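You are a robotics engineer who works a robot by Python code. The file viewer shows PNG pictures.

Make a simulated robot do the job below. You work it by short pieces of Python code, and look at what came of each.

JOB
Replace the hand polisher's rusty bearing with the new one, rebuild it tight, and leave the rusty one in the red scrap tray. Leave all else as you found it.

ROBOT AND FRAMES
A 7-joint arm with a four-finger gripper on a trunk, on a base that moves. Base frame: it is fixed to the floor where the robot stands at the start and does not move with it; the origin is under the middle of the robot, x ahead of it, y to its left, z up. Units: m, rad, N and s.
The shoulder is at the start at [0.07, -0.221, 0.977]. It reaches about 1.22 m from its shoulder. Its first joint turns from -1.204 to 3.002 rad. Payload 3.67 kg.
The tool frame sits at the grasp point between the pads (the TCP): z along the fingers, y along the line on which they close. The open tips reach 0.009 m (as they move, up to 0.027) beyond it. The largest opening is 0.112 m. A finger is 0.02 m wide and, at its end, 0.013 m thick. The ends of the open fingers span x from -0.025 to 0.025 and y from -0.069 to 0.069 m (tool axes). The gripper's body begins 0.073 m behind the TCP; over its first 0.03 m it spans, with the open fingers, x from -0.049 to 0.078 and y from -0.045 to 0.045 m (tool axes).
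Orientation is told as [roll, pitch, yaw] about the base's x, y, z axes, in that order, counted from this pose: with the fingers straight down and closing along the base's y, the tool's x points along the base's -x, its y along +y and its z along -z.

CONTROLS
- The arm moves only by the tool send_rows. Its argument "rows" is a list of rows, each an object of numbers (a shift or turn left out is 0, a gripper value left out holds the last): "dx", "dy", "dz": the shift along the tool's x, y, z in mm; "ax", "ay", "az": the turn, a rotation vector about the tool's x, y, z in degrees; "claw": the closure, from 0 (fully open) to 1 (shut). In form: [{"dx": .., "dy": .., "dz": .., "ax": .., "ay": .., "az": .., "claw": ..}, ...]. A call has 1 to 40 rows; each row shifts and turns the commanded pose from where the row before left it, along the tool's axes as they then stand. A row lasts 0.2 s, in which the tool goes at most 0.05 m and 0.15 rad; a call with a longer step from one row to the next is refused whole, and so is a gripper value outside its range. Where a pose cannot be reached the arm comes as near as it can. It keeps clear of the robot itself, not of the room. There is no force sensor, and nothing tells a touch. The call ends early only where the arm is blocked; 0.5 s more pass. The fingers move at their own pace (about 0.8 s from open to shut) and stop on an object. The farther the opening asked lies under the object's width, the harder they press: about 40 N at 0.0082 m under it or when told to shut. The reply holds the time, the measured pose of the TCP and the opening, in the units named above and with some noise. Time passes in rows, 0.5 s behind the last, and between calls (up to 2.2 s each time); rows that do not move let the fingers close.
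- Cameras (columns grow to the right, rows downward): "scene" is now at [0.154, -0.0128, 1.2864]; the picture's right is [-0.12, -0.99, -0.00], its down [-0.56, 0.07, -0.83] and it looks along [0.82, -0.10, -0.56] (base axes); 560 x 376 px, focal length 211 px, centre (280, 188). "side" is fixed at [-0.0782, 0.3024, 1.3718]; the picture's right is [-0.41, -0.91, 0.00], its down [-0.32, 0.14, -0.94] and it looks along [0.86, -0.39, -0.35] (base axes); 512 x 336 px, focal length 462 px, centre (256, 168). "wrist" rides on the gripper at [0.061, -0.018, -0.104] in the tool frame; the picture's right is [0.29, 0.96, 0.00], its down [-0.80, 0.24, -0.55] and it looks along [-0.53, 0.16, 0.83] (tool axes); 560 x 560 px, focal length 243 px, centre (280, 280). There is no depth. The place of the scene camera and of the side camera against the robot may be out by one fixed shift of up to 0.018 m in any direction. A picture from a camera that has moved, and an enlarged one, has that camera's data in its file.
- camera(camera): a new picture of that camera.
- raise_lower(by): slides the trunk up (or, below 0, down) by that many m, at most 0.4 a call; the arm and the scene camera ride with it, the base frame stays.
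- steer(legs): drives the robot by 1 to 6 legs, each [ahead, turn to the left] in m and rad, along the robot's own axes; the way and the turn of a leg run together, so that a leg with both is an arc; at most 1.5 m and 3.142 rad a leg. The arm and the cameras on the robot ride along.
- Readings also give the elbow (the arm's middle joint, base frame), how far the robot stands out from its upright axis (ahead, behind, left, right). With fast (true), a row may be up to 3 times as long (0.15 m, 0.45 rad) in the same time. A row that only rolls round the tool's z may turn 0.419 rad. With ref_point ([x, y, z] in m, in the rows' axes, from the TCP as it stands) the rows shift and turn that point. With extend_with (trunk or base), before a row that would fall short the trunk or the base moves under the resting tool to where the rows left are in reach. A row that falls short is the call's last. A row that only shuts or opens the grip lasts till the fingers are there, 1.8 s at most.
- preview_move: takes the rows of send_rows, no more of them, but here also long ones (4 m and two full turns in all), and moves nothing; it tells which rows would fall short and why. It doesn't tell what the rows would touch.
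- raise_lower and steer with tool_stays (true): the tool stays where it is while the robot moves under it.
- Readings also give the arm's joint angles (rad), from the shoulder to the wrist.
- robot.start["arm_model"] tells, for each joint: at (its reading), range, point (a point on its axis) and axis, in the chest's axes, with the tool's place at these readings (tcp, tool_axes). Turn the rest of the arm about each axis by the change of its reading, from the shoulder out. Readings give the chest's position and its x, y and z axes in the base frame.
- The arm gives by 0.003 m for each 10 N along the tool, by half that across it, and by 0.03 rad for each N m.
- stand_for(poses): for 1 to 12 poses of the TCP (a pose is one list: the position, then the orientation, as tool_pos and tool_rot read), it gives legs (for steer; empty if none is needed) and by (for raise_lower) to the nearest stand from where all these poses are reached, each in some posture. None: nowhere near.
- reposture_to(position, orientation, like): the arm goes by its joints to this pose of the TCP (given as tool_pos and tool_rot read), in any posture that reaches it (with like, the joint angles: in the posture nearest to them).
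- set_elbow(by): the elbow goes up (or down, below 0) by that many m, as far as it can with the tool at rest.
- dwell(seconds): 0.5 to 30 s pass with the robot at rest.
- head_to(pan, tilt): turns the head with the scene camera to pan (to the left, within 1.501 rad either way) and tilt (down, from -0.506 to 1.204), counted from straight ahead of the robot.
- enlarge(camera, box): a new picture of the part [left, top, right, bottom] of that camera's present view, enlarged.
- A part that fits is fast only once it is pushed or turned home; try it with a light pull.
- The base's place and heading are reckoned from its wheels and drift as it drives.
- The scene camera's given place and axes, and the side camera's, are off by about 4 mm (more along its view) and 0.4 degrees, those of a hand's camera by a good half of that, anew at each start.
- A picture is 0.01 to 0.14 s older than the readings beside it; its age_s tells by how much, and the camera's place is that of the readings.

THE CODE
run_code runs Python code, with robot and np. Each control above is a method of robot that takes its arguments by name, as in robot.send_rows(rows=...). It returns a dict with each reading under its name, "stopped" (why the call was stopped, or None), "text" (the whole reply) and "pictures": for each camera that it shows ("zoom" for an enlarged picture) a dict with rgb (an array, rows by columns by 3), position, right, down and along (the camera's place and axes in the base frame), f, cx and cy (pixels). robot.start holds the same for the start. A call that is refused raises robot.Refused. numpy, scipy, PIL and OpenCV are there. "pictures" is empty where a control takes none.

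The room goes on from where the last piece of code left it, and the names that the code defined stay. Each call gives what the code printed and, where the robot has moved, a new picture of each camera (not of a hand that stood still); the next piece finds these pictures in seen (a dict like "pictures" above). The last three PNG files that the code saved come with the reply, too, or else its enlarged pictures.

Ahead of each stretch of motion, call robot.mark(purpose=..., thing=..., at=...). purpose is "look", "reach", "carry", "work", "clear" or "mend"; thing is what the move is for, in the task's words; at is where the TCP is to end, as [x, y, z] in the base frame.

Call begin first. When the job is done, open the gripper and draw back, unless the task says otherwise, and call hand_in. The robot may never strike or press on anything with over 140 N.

Request:
begin()

```text
The code runs in /workdir/runs/start0.
time_s: 0.0
tool_pos: [0.474, 0.2539, 1.1323]
tool_rot: [0.001, -0.002, 0.001]
opening: 0.112
joint angles: [2.196, 0.072, 1.705, 1.66, 2.211, 1.669, -1.477]
elbow: [0.4916, -0.2223, 1.2841]
trunk travel left (down, up): [-0.425, 0.415]
robot x, y, heading: [-0.0014, -0.0006, -0.003]
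stands out: [0.578, 0.28, 0.332, 0.303]
chest position: [0.0001, -0.0004, 0.978]
chest axes: [[1.0, 0.0, -0.0002], [0.0, 1.0, 0.0001], [0.0002, -0.0001, 1.0]]
head pan, tilt: [-0.12, 0.595]
at 0 s; pictures: scene, wrist, side
```

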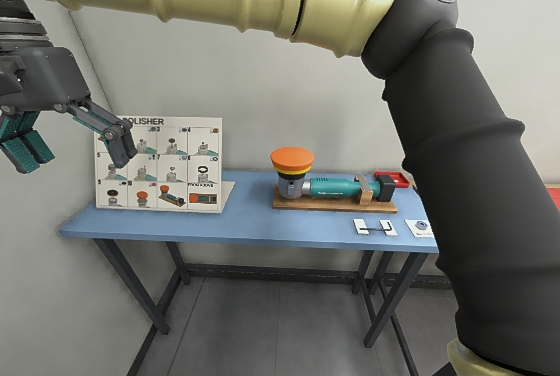

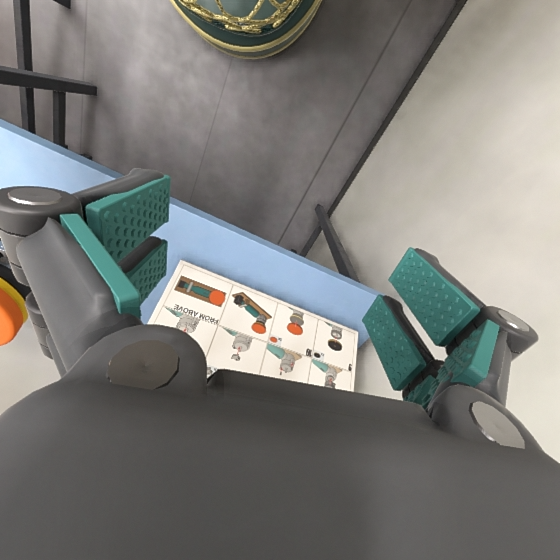

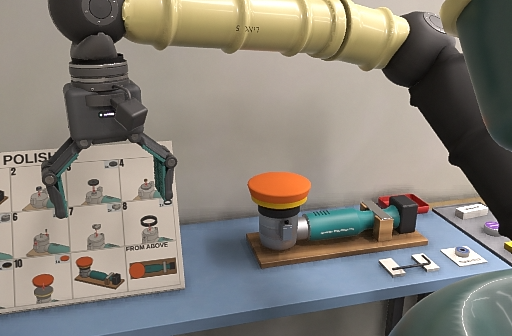

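```python
from PIL import Image
print(robot.start.keys())
print(robot.start['arm_model'])
def save(p,name,scale=1):
    im=Image.fromarray(np.asarray(p['rgb']).astype(np.uint8))
    if scale!=1: im=im.resize((int(im.width*scale),int(im.height*scale)),Image.LANCZOS)
    im.save(name)
r=robot.enlarge(camera='scene',box=[90,110,230,220]); print(r['text']); print(r['pictures'].keys())
p=r['pictures']['zoom']; print({k:(v if k!='rgb' else v.shape) for k,v in p.items()})
save(p,'a.png')
r=robot.enlarge(camera='side',box=[0,135,200,315]); save(r['pictures']['zoom'],'b.png')
r=robot.enlarge(camera='side',box=[230,150,512,300]); save(r['pictures']['zoom'],'c.png')
```

```text
dict_keys(['stopped', 'text', 'time_s', 'tool_pos', 'tool_rot', 'opening', 'joint angles', 'elbow', 'trunk travel left (down, up)', 'robot x, y, heading', 'stands out', 'chest position', 'chest axes', 'head pan, tilt', 'pictures', 'arm_model'])
{'at': [2.19632, 0.07086, 1.70554, 1.65894, 2.21116, 1.66871, -1.47655], 'range': [[-1.15192, 2.96706], [-0.40143, 2.56563], [-2.56563, 2.56563], [0.03491, 2.51327], [-2.86234, 2.86234], [-2.00713, 2.00713], [-3.00197, 3.00197]], 'point': [[0.0698, -0.1361, 0.0001], [0.0698, -0.2214, 0.0001], [0.196, -0.2324, 0.0913], [0.4894, -0.2221, 0.3094], [0.5046, -0.0693, 0.3462], [0.4743, 0.2542, 0.3781], [0.4743, 0.2542, 0.3231]], 'axis': [[0.0, -1.0, 0.0001], [0.5857, -0.0001, -0.8105], [0.8085, -0.0708, 0.5842], [-0.5881, -0.1339, 0.7976], [-0.0928, 0.9909, 0.0978], [-0.9956, -0.0932, -0.0007], [0.0007, 0.0001, -1.0]], 'slides': [False, False, False, False, False, False, False], 'tcp': [0.4744, 0.2542, 0.1566], 'tool_axes': [[-1.0, 0.0009, -0.0007], [0.0009, 1.0, 0.0001], [0.0007, 0.0001, -1.0]]}
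3.42 times; it has an f, cx and cy of its own
dict_keys(['zoom'])
{'position': array([ 0.154 , -0.0128,  1.2864]), 'right': array([-1.208e-01, -9.927e-01, -1.000e-04]), 'down': array([-0.5563,  0.0678, -0.8282]), 'along': array([ 0.8221, -0.1   , -0.5605]), 'f': 722.2, 'cx': 690.2, 'cy': 266.6, 'age_s': 0.038, 'rgb': (376, 560, 3)}
at 0 s; pictures: a.png, b.png, c.png
```

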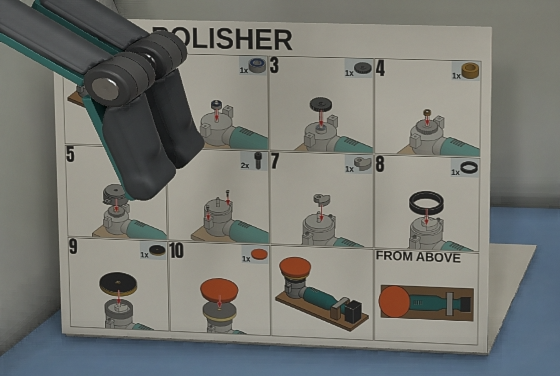

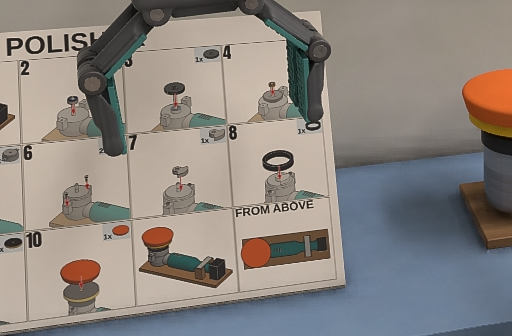

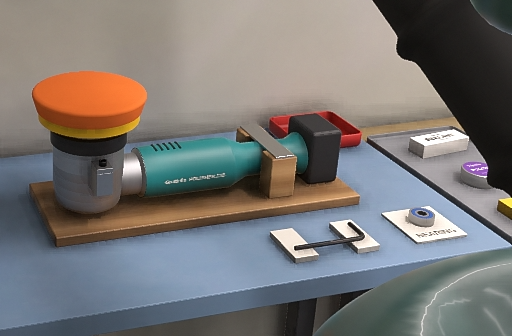

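```python
def zoom(cam,box,name=None,scale=1):
    r=robot.enlarge(camera=cam,box=[int(b) for b in box]); p=r['pictures']['zoom']
    if name: save(p,name,scale)
    return p
zoom('scene',[120,122,175,159],'a.png',2)
zoom('scene',[168,122,223,159],'b.png',2)
zoom('scene',[95,150,160,194],'c.png',2)
```

```text
at 0 s; pictures: a.png, b.png, c.png
```

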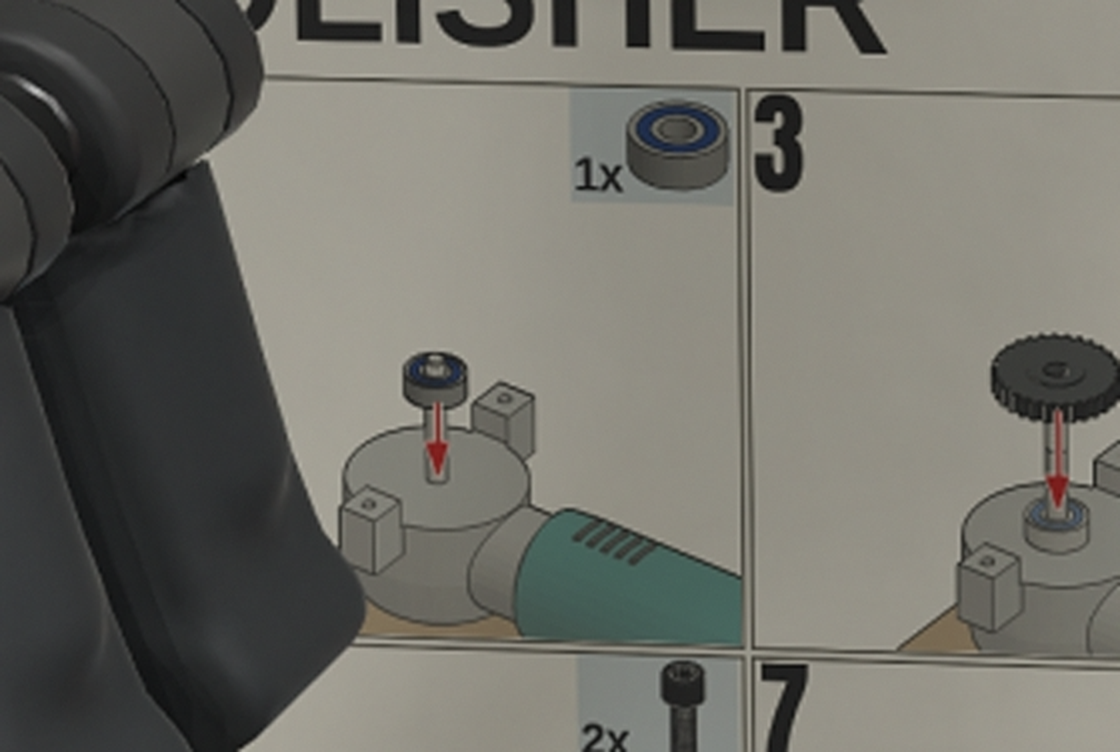

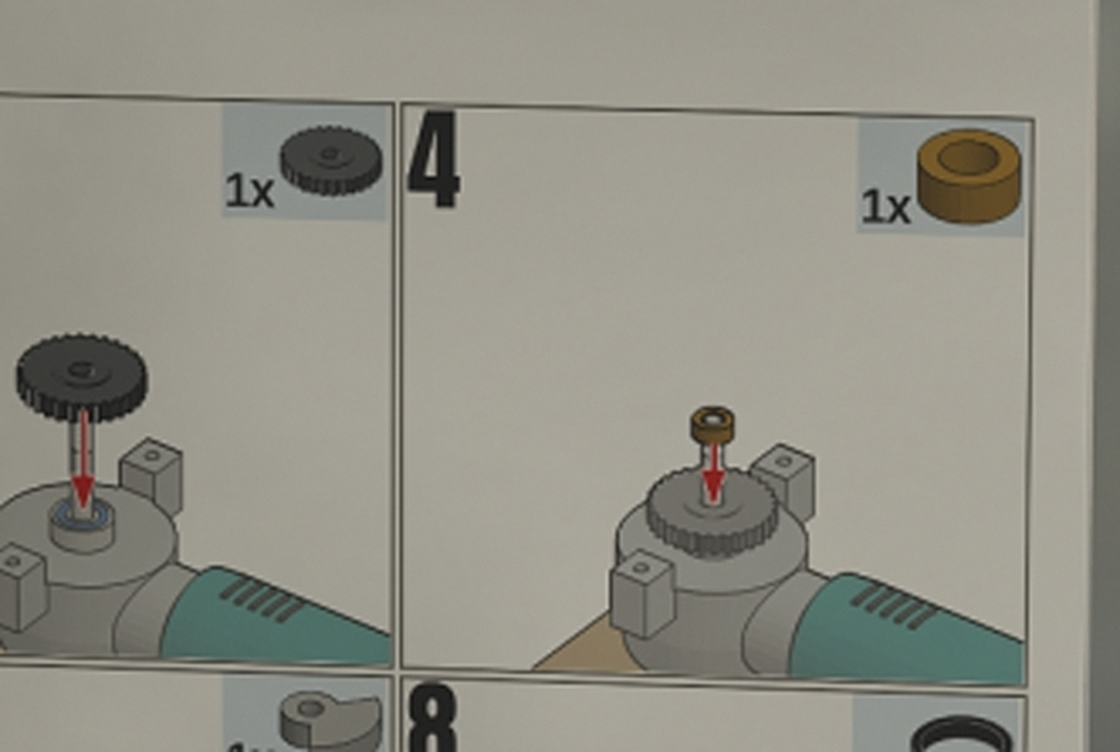

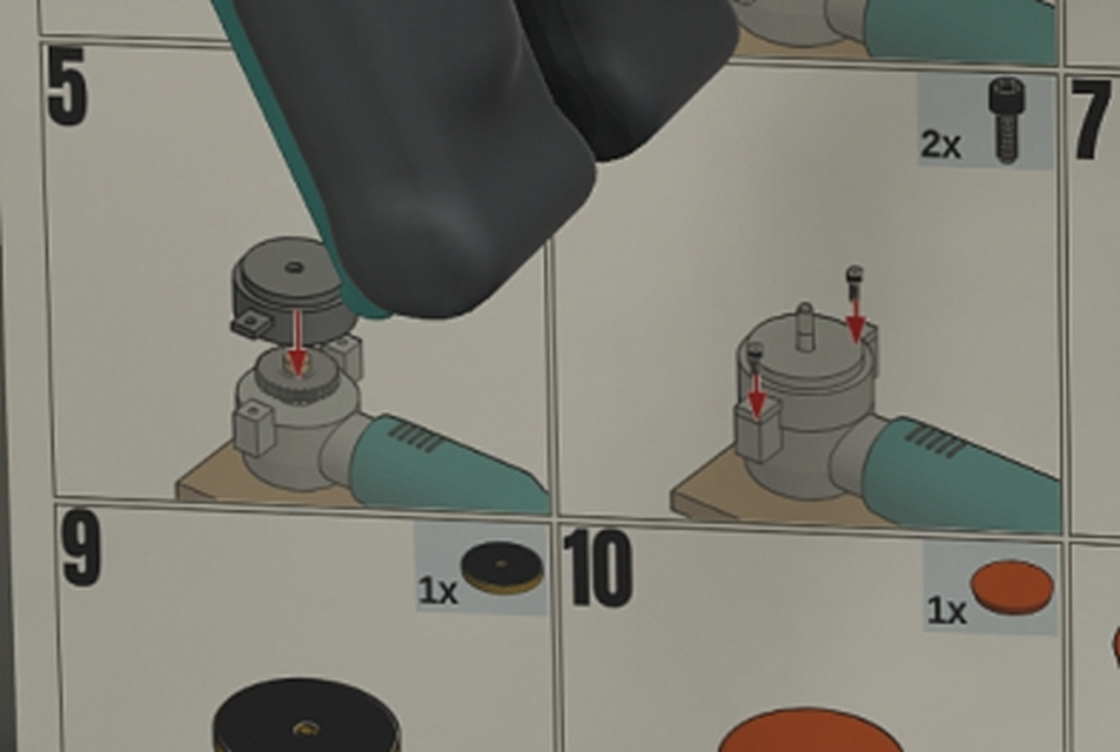

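```python
zoom('scene',[155,150,223,194],'a.png',2)
zoom('scene',[95,178,160,215],'b.png',2)
zoom('scene',[155,178,223,215],'c.png',2)
```

```text
at 0 s; pictures: a.png, b.png, c.png
```

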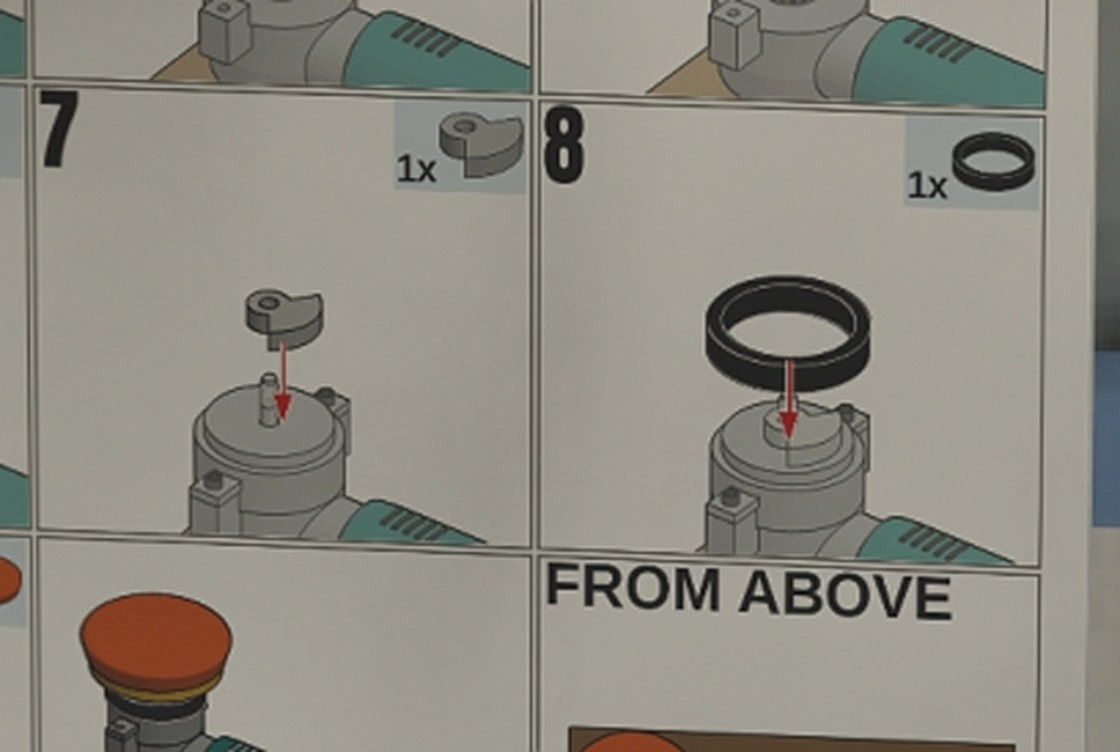

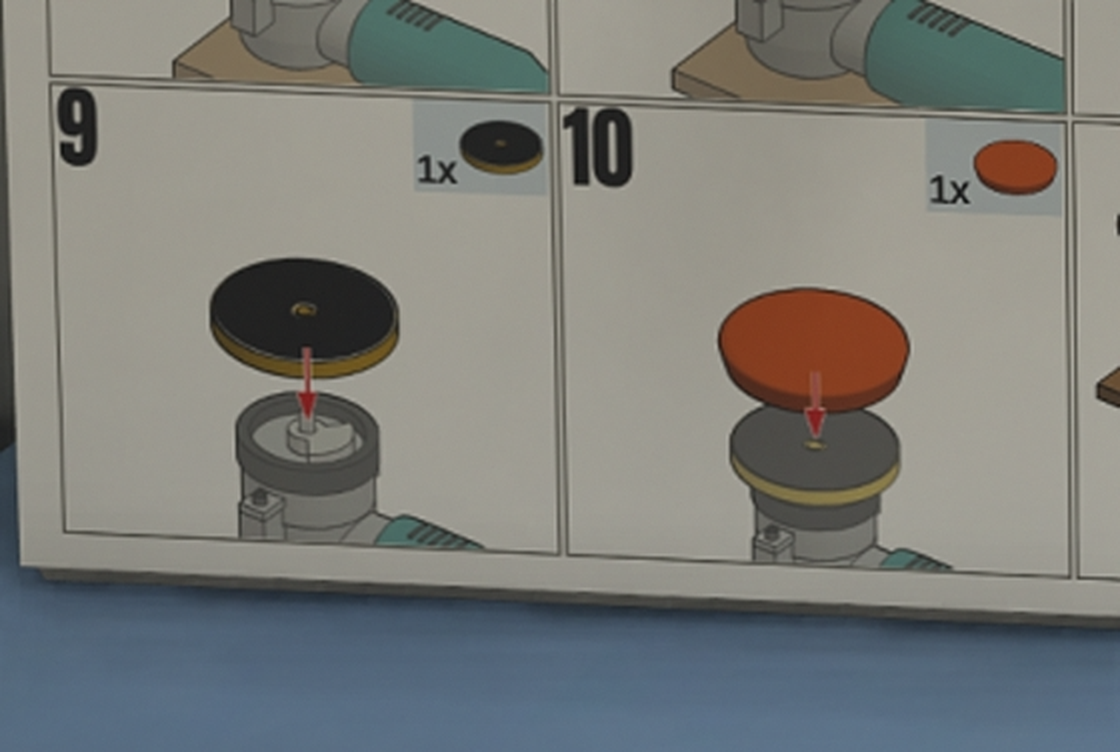

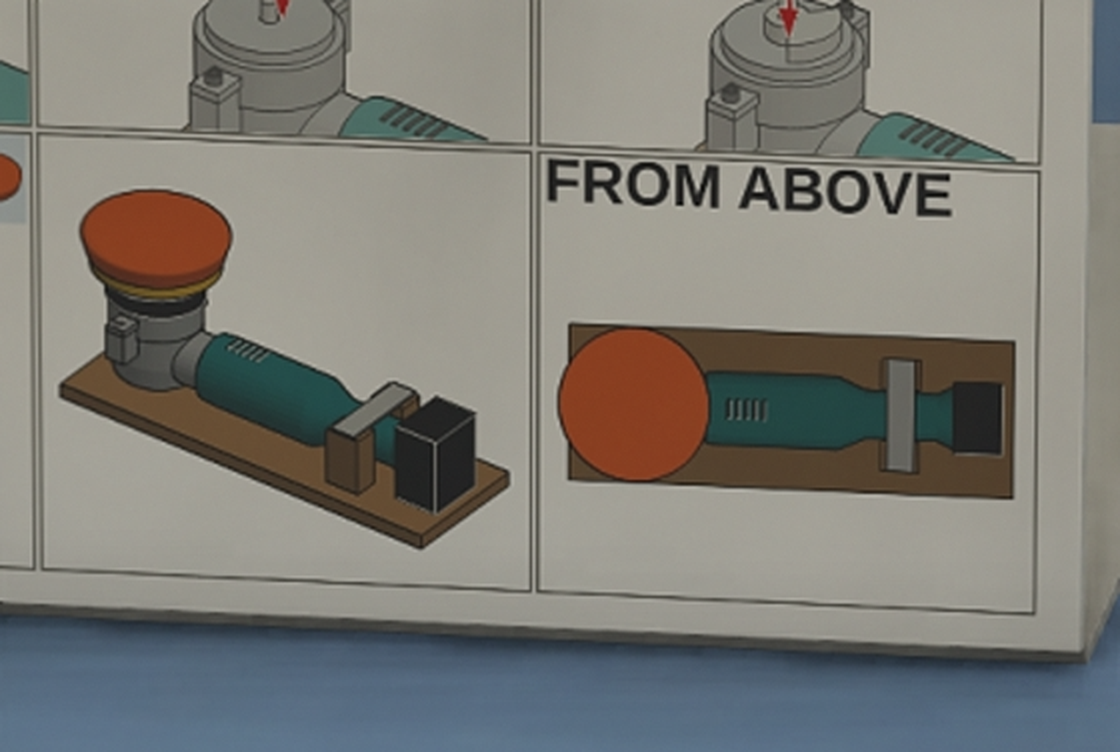

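```python
zoom('side',[0,160,90,220],'a.png',2)
zoom('side',[70,155,170,215],'b.png',2)
zoom('side',[0,200,110,270],'c.png',2)
```

```text
at 0 s; pictures: a.png, b.png, c.png
```

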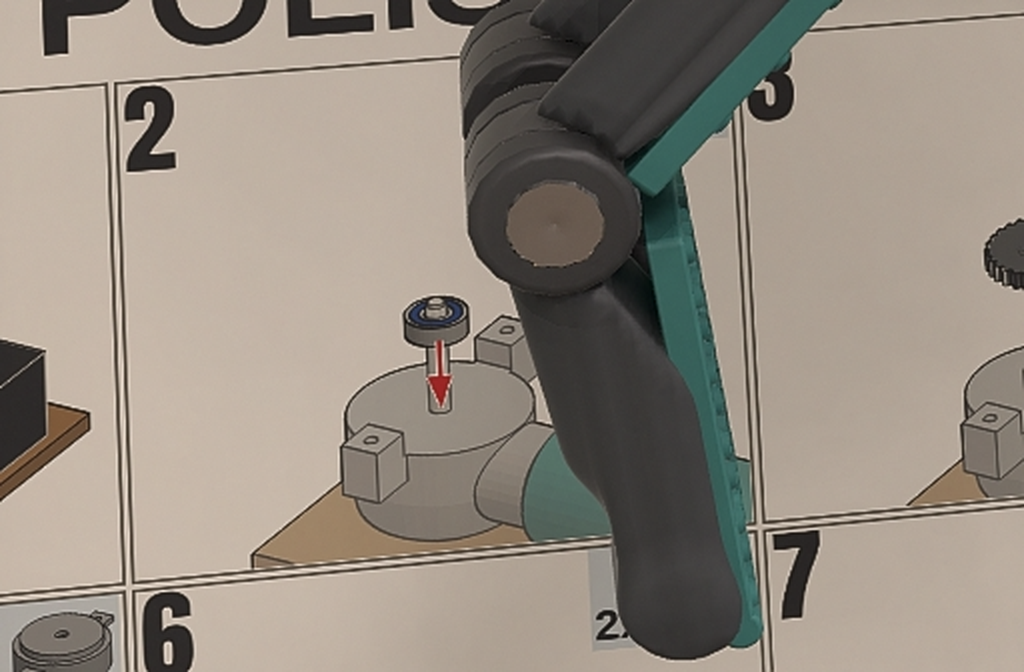

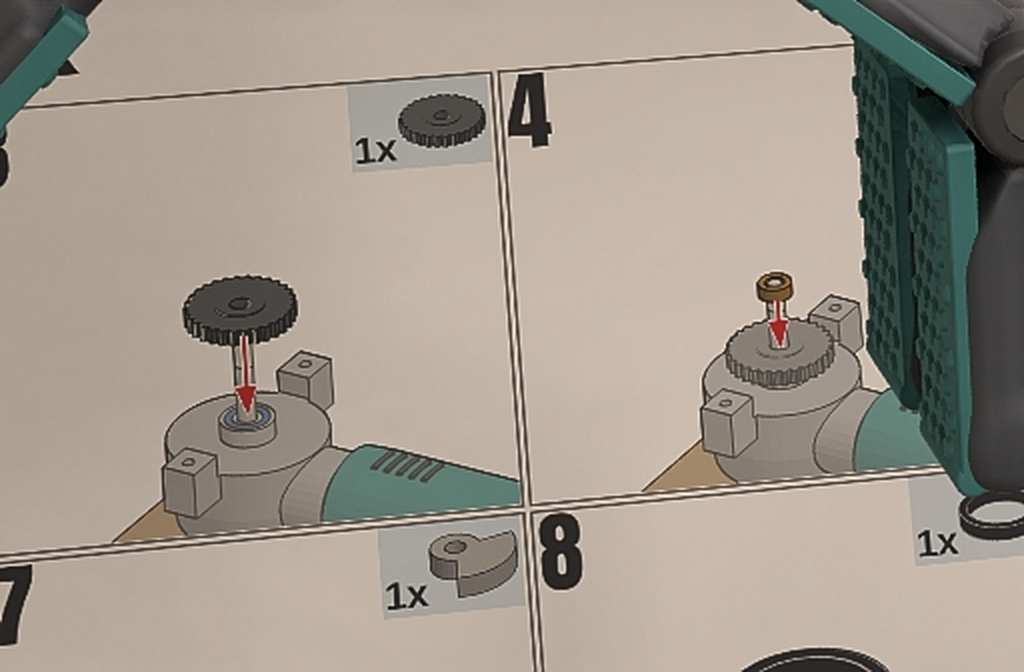

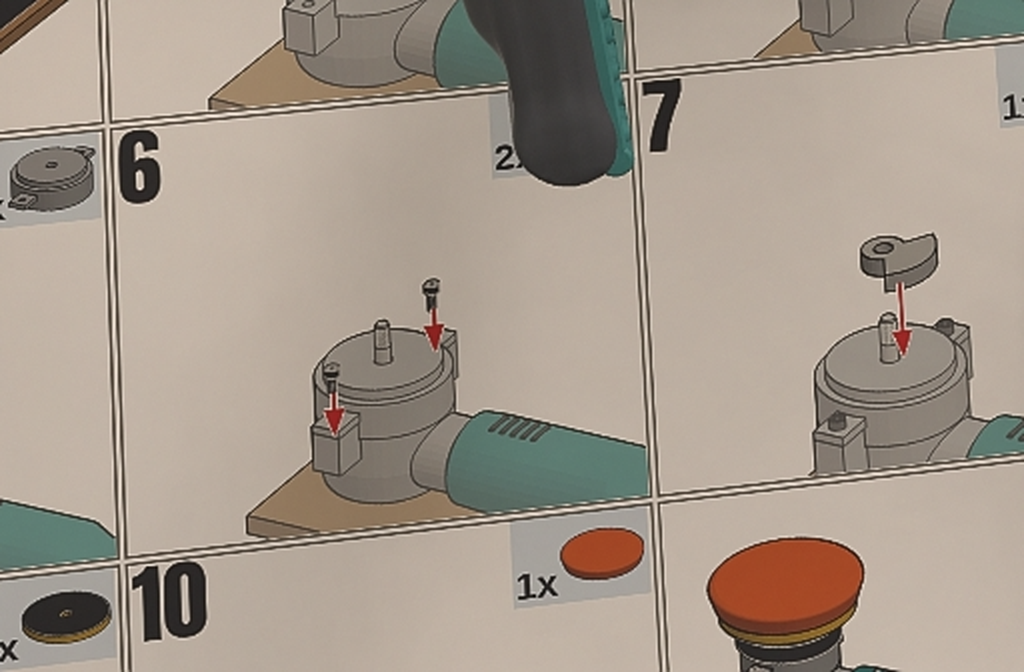

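```python
Z={}
Z['side_head']=zoom('side',[230,165,345,265],'a.png',2)
Z['scene_head']=zoom('scene',[255,140,345,210],'b.png',2)
Z['side_key']=zoom('side',[370,225,500,300],'c.png',2)
```

```text
at 0 s; pictures: a.png, b.png, c.png
```

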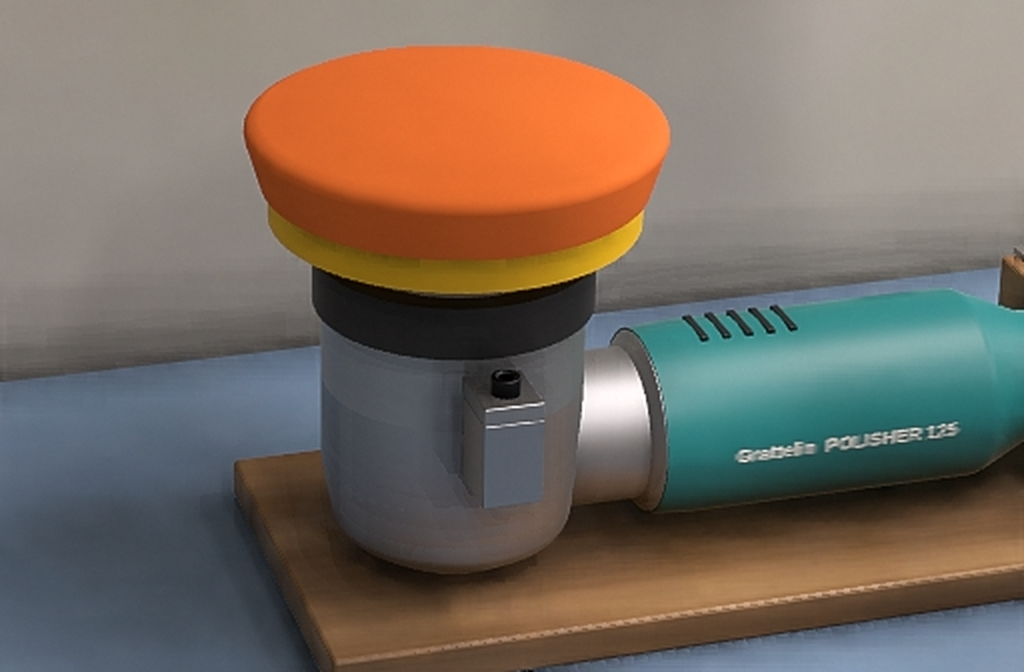

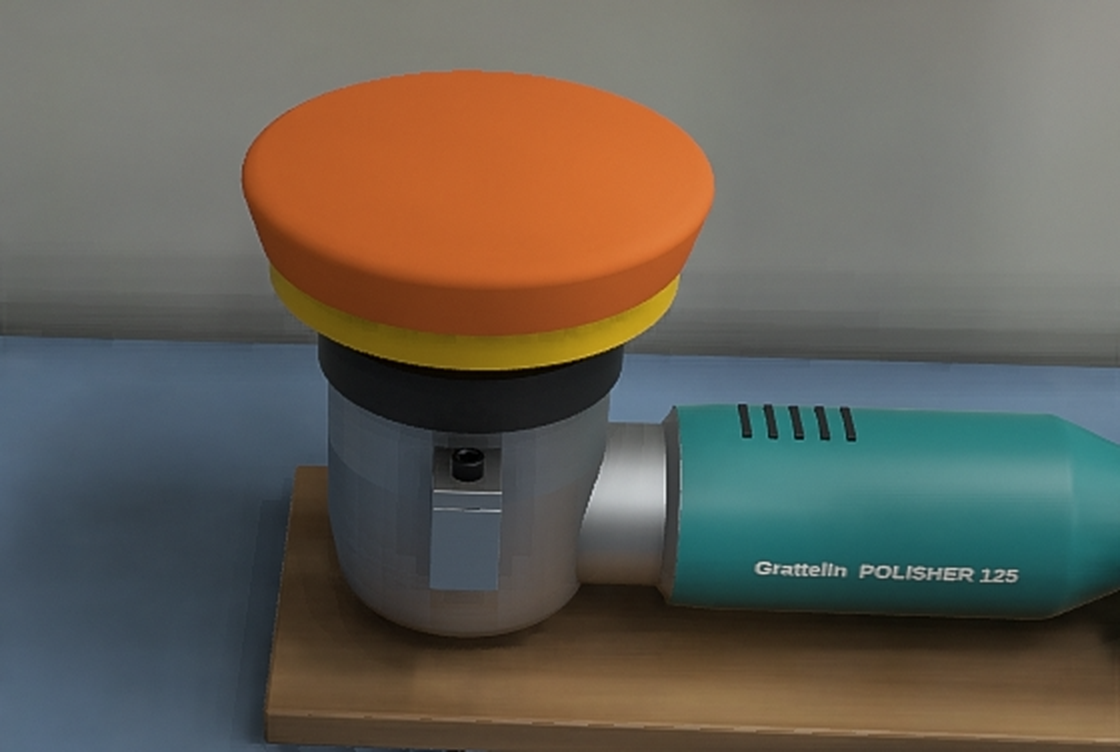

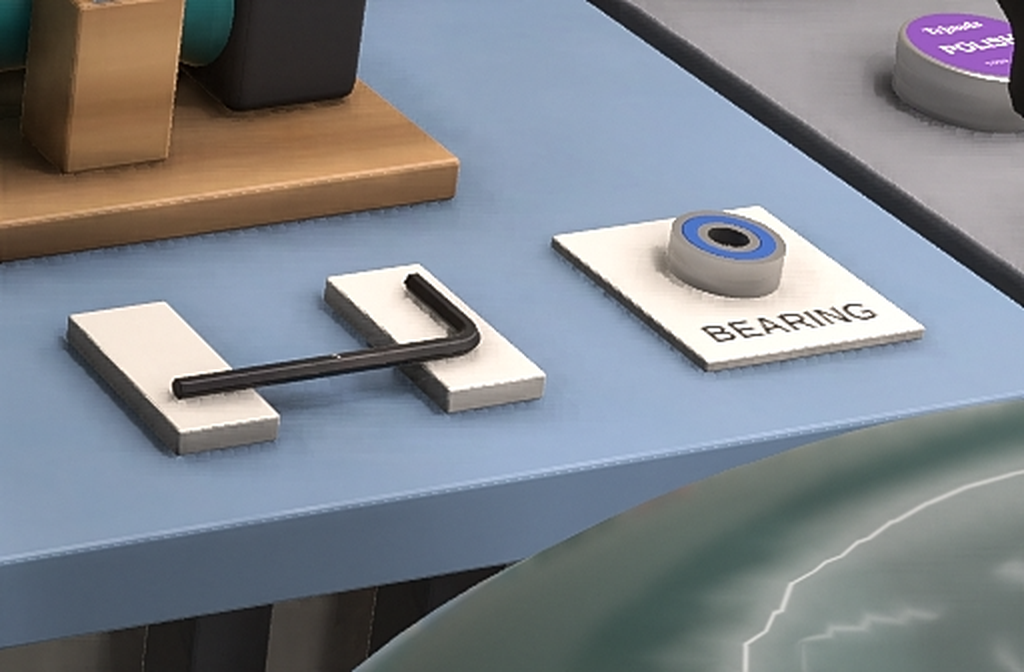

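```python
def ray(p,u,v,s=1):
    u=(u+0.5)/s-0.5 if False else u/s; v=v/s
    d=np.array(p['along'])+np.array(p['right'])*(u-p['cx'])/p['f']+np.array(p['down'])*(v-p['cy'])/p['f']
    return np.array(p['position'],float), d/np.linalg.norm(d)
def tri(*rays):
    A=np.zeros((3,3));b=np.zeros(3)
    for o,d in rays:
        M=np.eye(3)-np.outer(d,d);A+=M;b+=M@o
    x=np.linalg.solve(A,b)
    return x,[float(np.linalg.norm((np.eye(3)-np.outer(d,d))@(x-o))) for o,d in rays]
def onz(r,z):
    o,d=r; return o+d*(z-o[2])/d[2]
def proj(p,X,s=1):
    d=np.array(X)-np.array(p['position']); z=d@p['along']
    return np.array([p['cx']+p['f']*(d@p['right'])/z, p['cy']+p['f']*(d@p['down'])/z])*s
np.set_printoptions(precision=4,suppress=True,linewidth=160)
a=Z['side_head'];b=Z['scene_head']
print('screw',tri(ray(a,506,375,2),ray(b,468,455,2)))
print('lug bl',tri(ray(a,484,507,2),ray(b,431,588,2)))
print('lug br',tri(ray(a,543,499,2),ray(b,498,590,2)))
print('board back left',tri(ray(a,235,462,2),ray(b,296,466,2)))
print('board front left',tri(ray(a,333,662,2),ray(b,267,712,2)))
print('pad top',tri(ray(a,457,125,2),ray(b,478,175,2)))
Z['scene_key']=zoom('scene',[345,195,445,255],'a.png',2)
Z['scene_tray']=zoom('scene',[345,160,445,220],'b.png',2)
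Z['side_tray']=zoom('side',[350,180,512,260],'c.png',2)
```

```text
screw (array([ 0.6915, -0.1143,  0.9343]), [0.0030397375911883863, 0.003039737591188204])
lug bl (array([ 0.6841, -0.1035,  0.8938]), [0.002994494816045746, 0.002994494816045646])
lug br (array([ 0.6811, -0.1229,  0.8936]), [0.002920944716403586, 0.0029209447164037007])
board back left (array([ 0.8233, -0.0776,  0.848 ]), [0.003910849301315393, 0.003910849301315414])
board front left (array([ 0.6923, -0.0551,  0.8453]), [0.003002375188244377, 0.003002375188244435])
pad top (array([ 0.7451, -0.1239,  0.9967]), [0.002429820489577932, 0.0024298204895780245])
at 0 s; pictures: a.png, b.png, c.png
```

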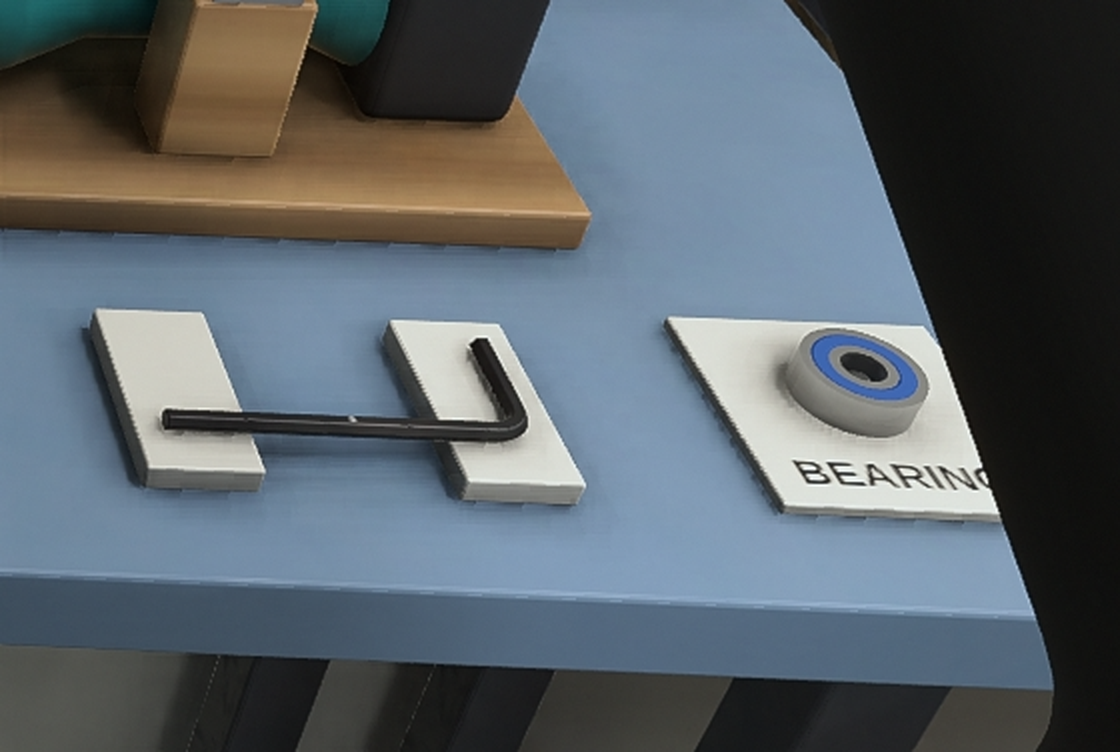

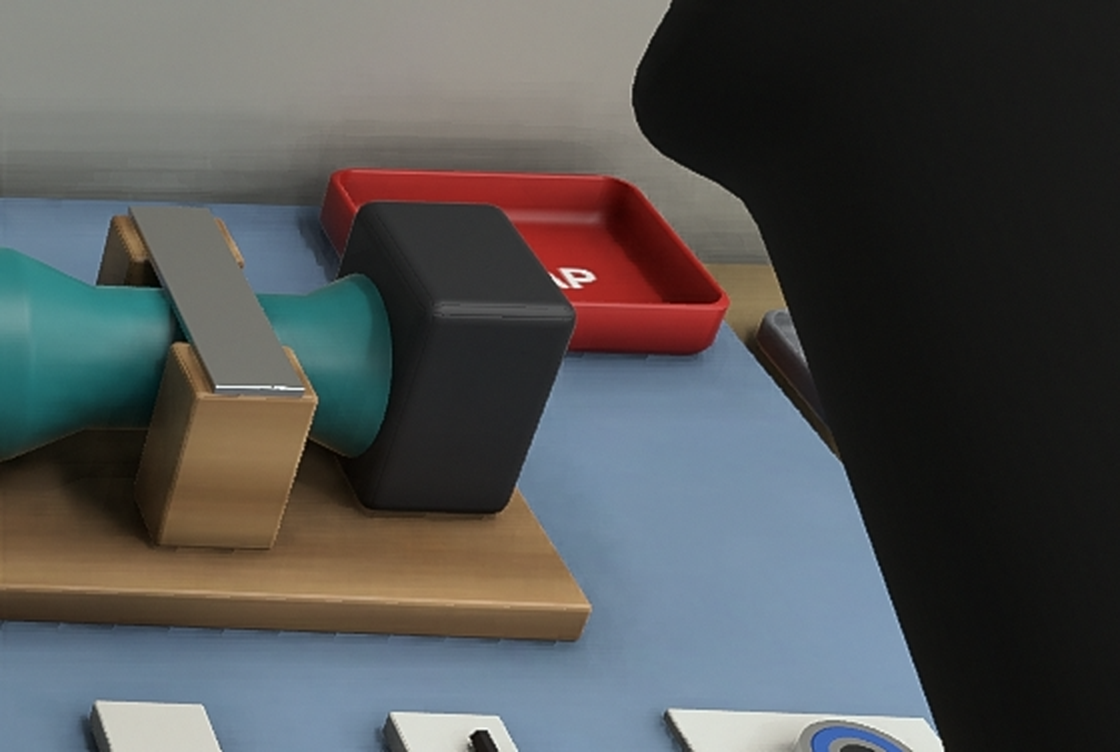

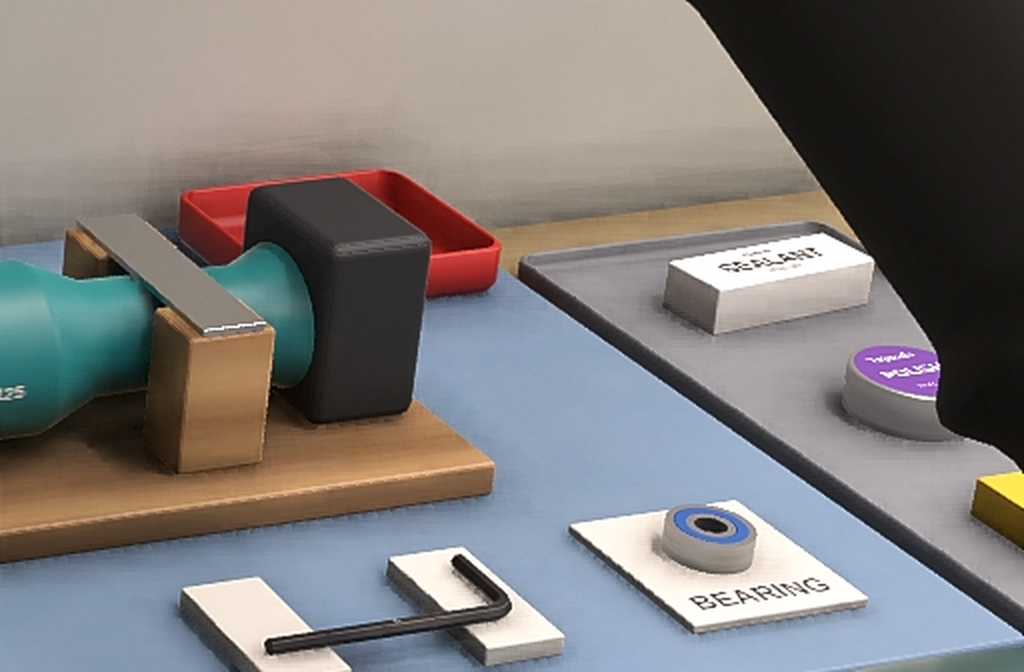

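```python
a=Z['side_key'];b=Z['scene_key']
pts={'key long tip':((178,388),(165,419)),'key short tip':((411,281),(479,345)),'bearing top':((728,236),(863,366)),
'blkL fl':((179,432),(148,470)),'blkL fr':((280,417),(266,473)),'blkL bl':((70,315),(95,310)),'blkL br':((165,302),(204,313)),
'blkR fl':((448,391),(464,484)),'blkR fr':((546,376),(586,486)),'blkR bl':((328,278),(391,321)),'blkR br':((420,264),(499,324)),
'card fl':((708,365),(784,508)),'card bl':((553,238),(667,318)),'card br':((758,206),(926,326)),'board fr top':((459,160),(591,213)),'board fr bot':((456,196),(580,248))}
P={}
for k,(u,v) in pts.items():
    P[k],e=tri(ray(a,*u,2),ray(b,*v,2)); print(k,P[k],np.round(e,4))
a=Z['side_tray'];b=Z['scene_tray']
for k,(u,v) in {'tray fr':((499,245),(727,300)),'tray br':((388,171),(618,177)),'tray bl':((183,192),(337,171))}.items():
    P[k],e=tri(ray(a,*u,2),ray(b,*v,2)); print(k,P[k],np.round(e,4))
sc=robot.start['pictures']['scene']
zt=0.828
for uv in [(59,232),(250,240),(430,248),(222,170),(370,174),(96,206),(222,214),(235,182)]:
    print(uv,onz(ray(sc,*uv),zt))
save(sc,'a.png',2)
save(robot.start['pictures']['side'],'b.png',2)
```

```text
key long tip [ 0.5639 -0.2982  0.8414] [0.0027 0.0027]
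key short tip [ 0.5839 -0.3975  0.838 ] [0.0024 0.0024]
bearing top [ 0.5623 -0.4941  0.8401] [0.0022 0.0022]
blkL fl [ 0.5506 -0.2882  0.8381] [0.0023 0.0023]
blkL fr [ 0.5476 -0.3191  0.8362] [0.0025 0.0025]
blkL bl [ 0.6083 -0.2983  0.839 ] [0.0027 0.0027]
blkL br [ 0.6062 -0.3297  0.8363] [0.0027 0.0027]
blkR fl [ 0.5372 -0.3669  0.8373] [0.0023 0.0023]
blkR fr [ 0.5358 -0.4004  0.8339] [0.0023 0.0023]
blkR bl [ 0.5973 -0.3799  0.8362] [0.0025 0.0025]
blkR br [ 0.5931 -0.4094  0.8357] [0.0026 0.0026]
card fl [ 0.5269 -0.4509  0.829 ] [0.0023 0.0023]
card bl [ 0.5964 -0.4639  0.829 ] [0.0025 0.0025]
card br [ 0.5895 -0.5391  0.8248] [0.0019 0.0019]
board fr top [ 0.6303 -0.4586  0.8391] [0.0028 0.0028]
board fr bot [ 0.6276 -0.4568  0.8286] [0.0026 0.0026]
tray fr [ 0.7687 -0.5918  0.845 ] [0.0032 0.0032]
tray br [ 0.8408 -0.5946  0.8514] [0.0037 0.0037]
tray bl [ 0.8535 -0.4912  0.8544] [0.0031 0.0031]
(59, 232) [0.6748 0.5829 0.828 ]
(250, 240) [0.5752 0.0218 0.828 ]
(430, 248) [ 0.4872 -0.4653  0.828 ]
(222, 170) [0.9986 0.1432 0.828 ]
(370, 174) [ 0.886  -0.4908  0.828 ]
(96, 206) [0.7933 0.5468 0.828 ]
(222, 214) [0.6985 0.1123 0.828 ]
(235, 182) [0.8913 0.0807 0.828 ]
at 0 s; pictures: a.png, b.png
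```

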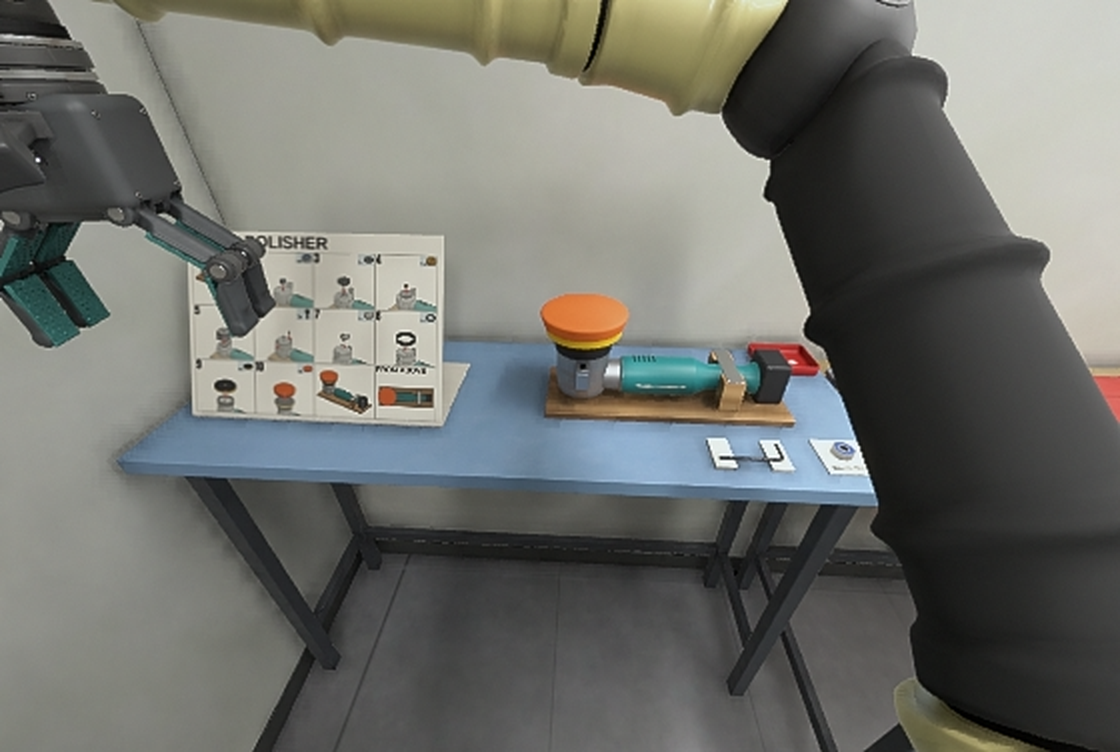

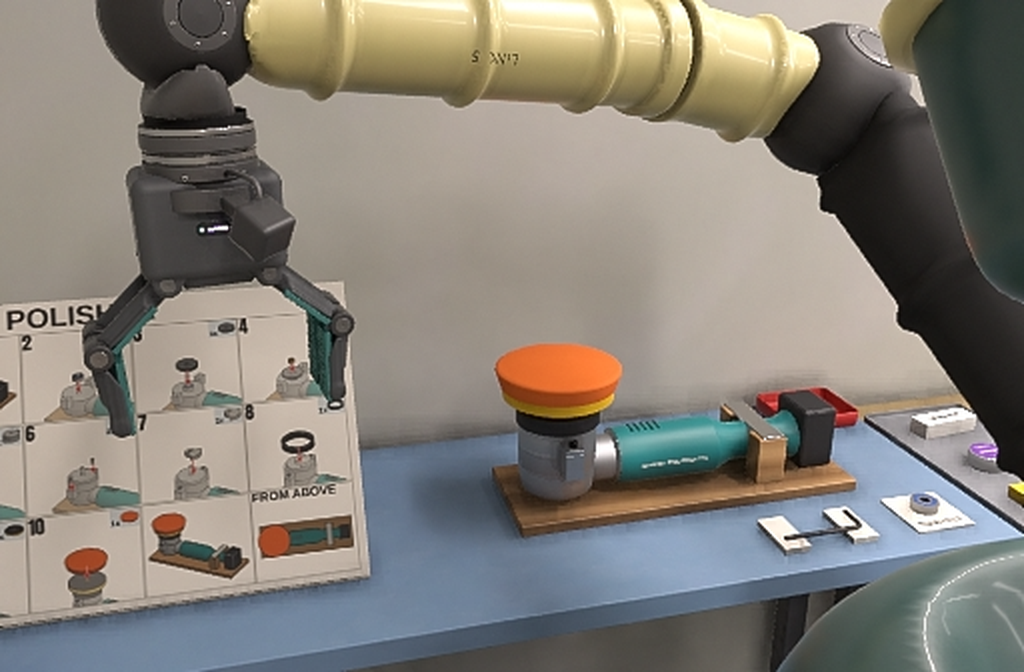

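```python
a=Z['side_head'];b=Z['scene_head']
for p in (a,b): print(p['f'],p['cx'],p['cy'])
def circ_from_edges(eA,eB):
    # eA: ((uL,vL),(uR,vR)) in a ; eB in b
    out=[]
    for p,e in ((a,eA),(b,eB)):
        r1=ray(p,*e[0],2);r2=ray(p,*e[1],2)
        d=r1[1]+r2[1];d/=np.linalg.norm(d)
        out.append((r1[0],d,np.arccos(r1[1]@r2[1])/2))
    c,e=tri((out[0][0],out[0][1]),(out[1][0],out[1][1]))
    return c,[2*np.linalg.norm(c-o)*np.sin(h) for o,d,h in out],e
print('pad',circ_from_edges(((244,130),(670,133)),((242,176),(715,184))))
print('plate',circ_from_edges(((268,218),(644,220)),((270,275),(680,282))))
print('ring',circ_from_edges(((312,300),(596,302)),((318,358),(623,365))))
print('body',circ_from_edges(((321,400),(583,400)),((329,420),(607,425))))
```

```text
1550.9 150.2 10.1
1134.8 172.6 257.8
pad (array([ 0.7456, -0.1238,  0.9946]), [np.float64(0.1367558619846046), np.float64(0.13676595386780835)], [0.0027162664061535385, 0.0027162664061532583])
plate (array([ 0.7448, -0.1238,  0.9634]), [np.float64(0.12198913774863972), np.float64(0.12176238139113593)], [0.002068584704991621, 0.0020685847049915127])
ring (array([ 0.7452, -0.1237,  0.9342]), [np.float64(0.0931643608088129), np.float64(0.09300856485310245)], [0.002431215072400255, 0.002431215072400279])
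body (array([ 0.7562, -0.127 ,  0.8983]), [np.float64(0.08784097468956141), np.float64(0.08838617786992817)], [0.008411899622328602, 0.008411899622328467])
at 0 s; pictures: none, as the robot has not moved
```

```python
def zoomc(cam,c,w,name=None,out=1000):
    # square crop around c, of width w (original pixels)
    H,W={'scene':(376,560),'side':(336,512),'wrist':(560,560)}[cam]
    ww=max(w,W/6); hh=ww*H/W
    if hh<w: hh=w; ww=w*W/H
    l=min(max(c[0]-ww/2,0),W-ww); t=min(max(c[1]-hh/2,0),H-hh)
    r=robot.enlarge(camera=cam,box=[int(round(l)),int(round(t)),int(round(l+ww)),int(round(t+hh))]); p=dict(r['pictures']['zoom'])
    f0={'scene':211,'side':462,'wrist':243}[cam]
    k=p['f']/f0
    c0={'scene':(280,188),'side':(256,168),'wrist':(280,280)}[cam]
    u=p['cx']+(c[0]-c0[0])*k; v=p['cy']+(c[1]-c0[1])*k
    h=w*k/2
    x0=int(round(u-h));y0=int(round(v-h));n=int(round(2*h))
    im=Image.fromarray(np.asarray(p['rgb']).astype(np.uint8)).crop((x0,y0,x0+n,y0+n)).resize((out,out),Image.BICUBIC)
    s=out/n
    q=dict(p); q['rgb']=np.array(im); q['f']=p['f']*s; q['cx']=(p['cx']-x0)*s; q['cy']=(p['cy']-y0)*s
    if name: im.save(name)
    return q
zoomc('side',(42,240),30,'a.png')
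zoomc('side',(96,232),32,'b.png')
zoomc('scene',(113,194),26,'c.png');
```

```text
at 0 s; pictures: a.png, b.png, c.png
```

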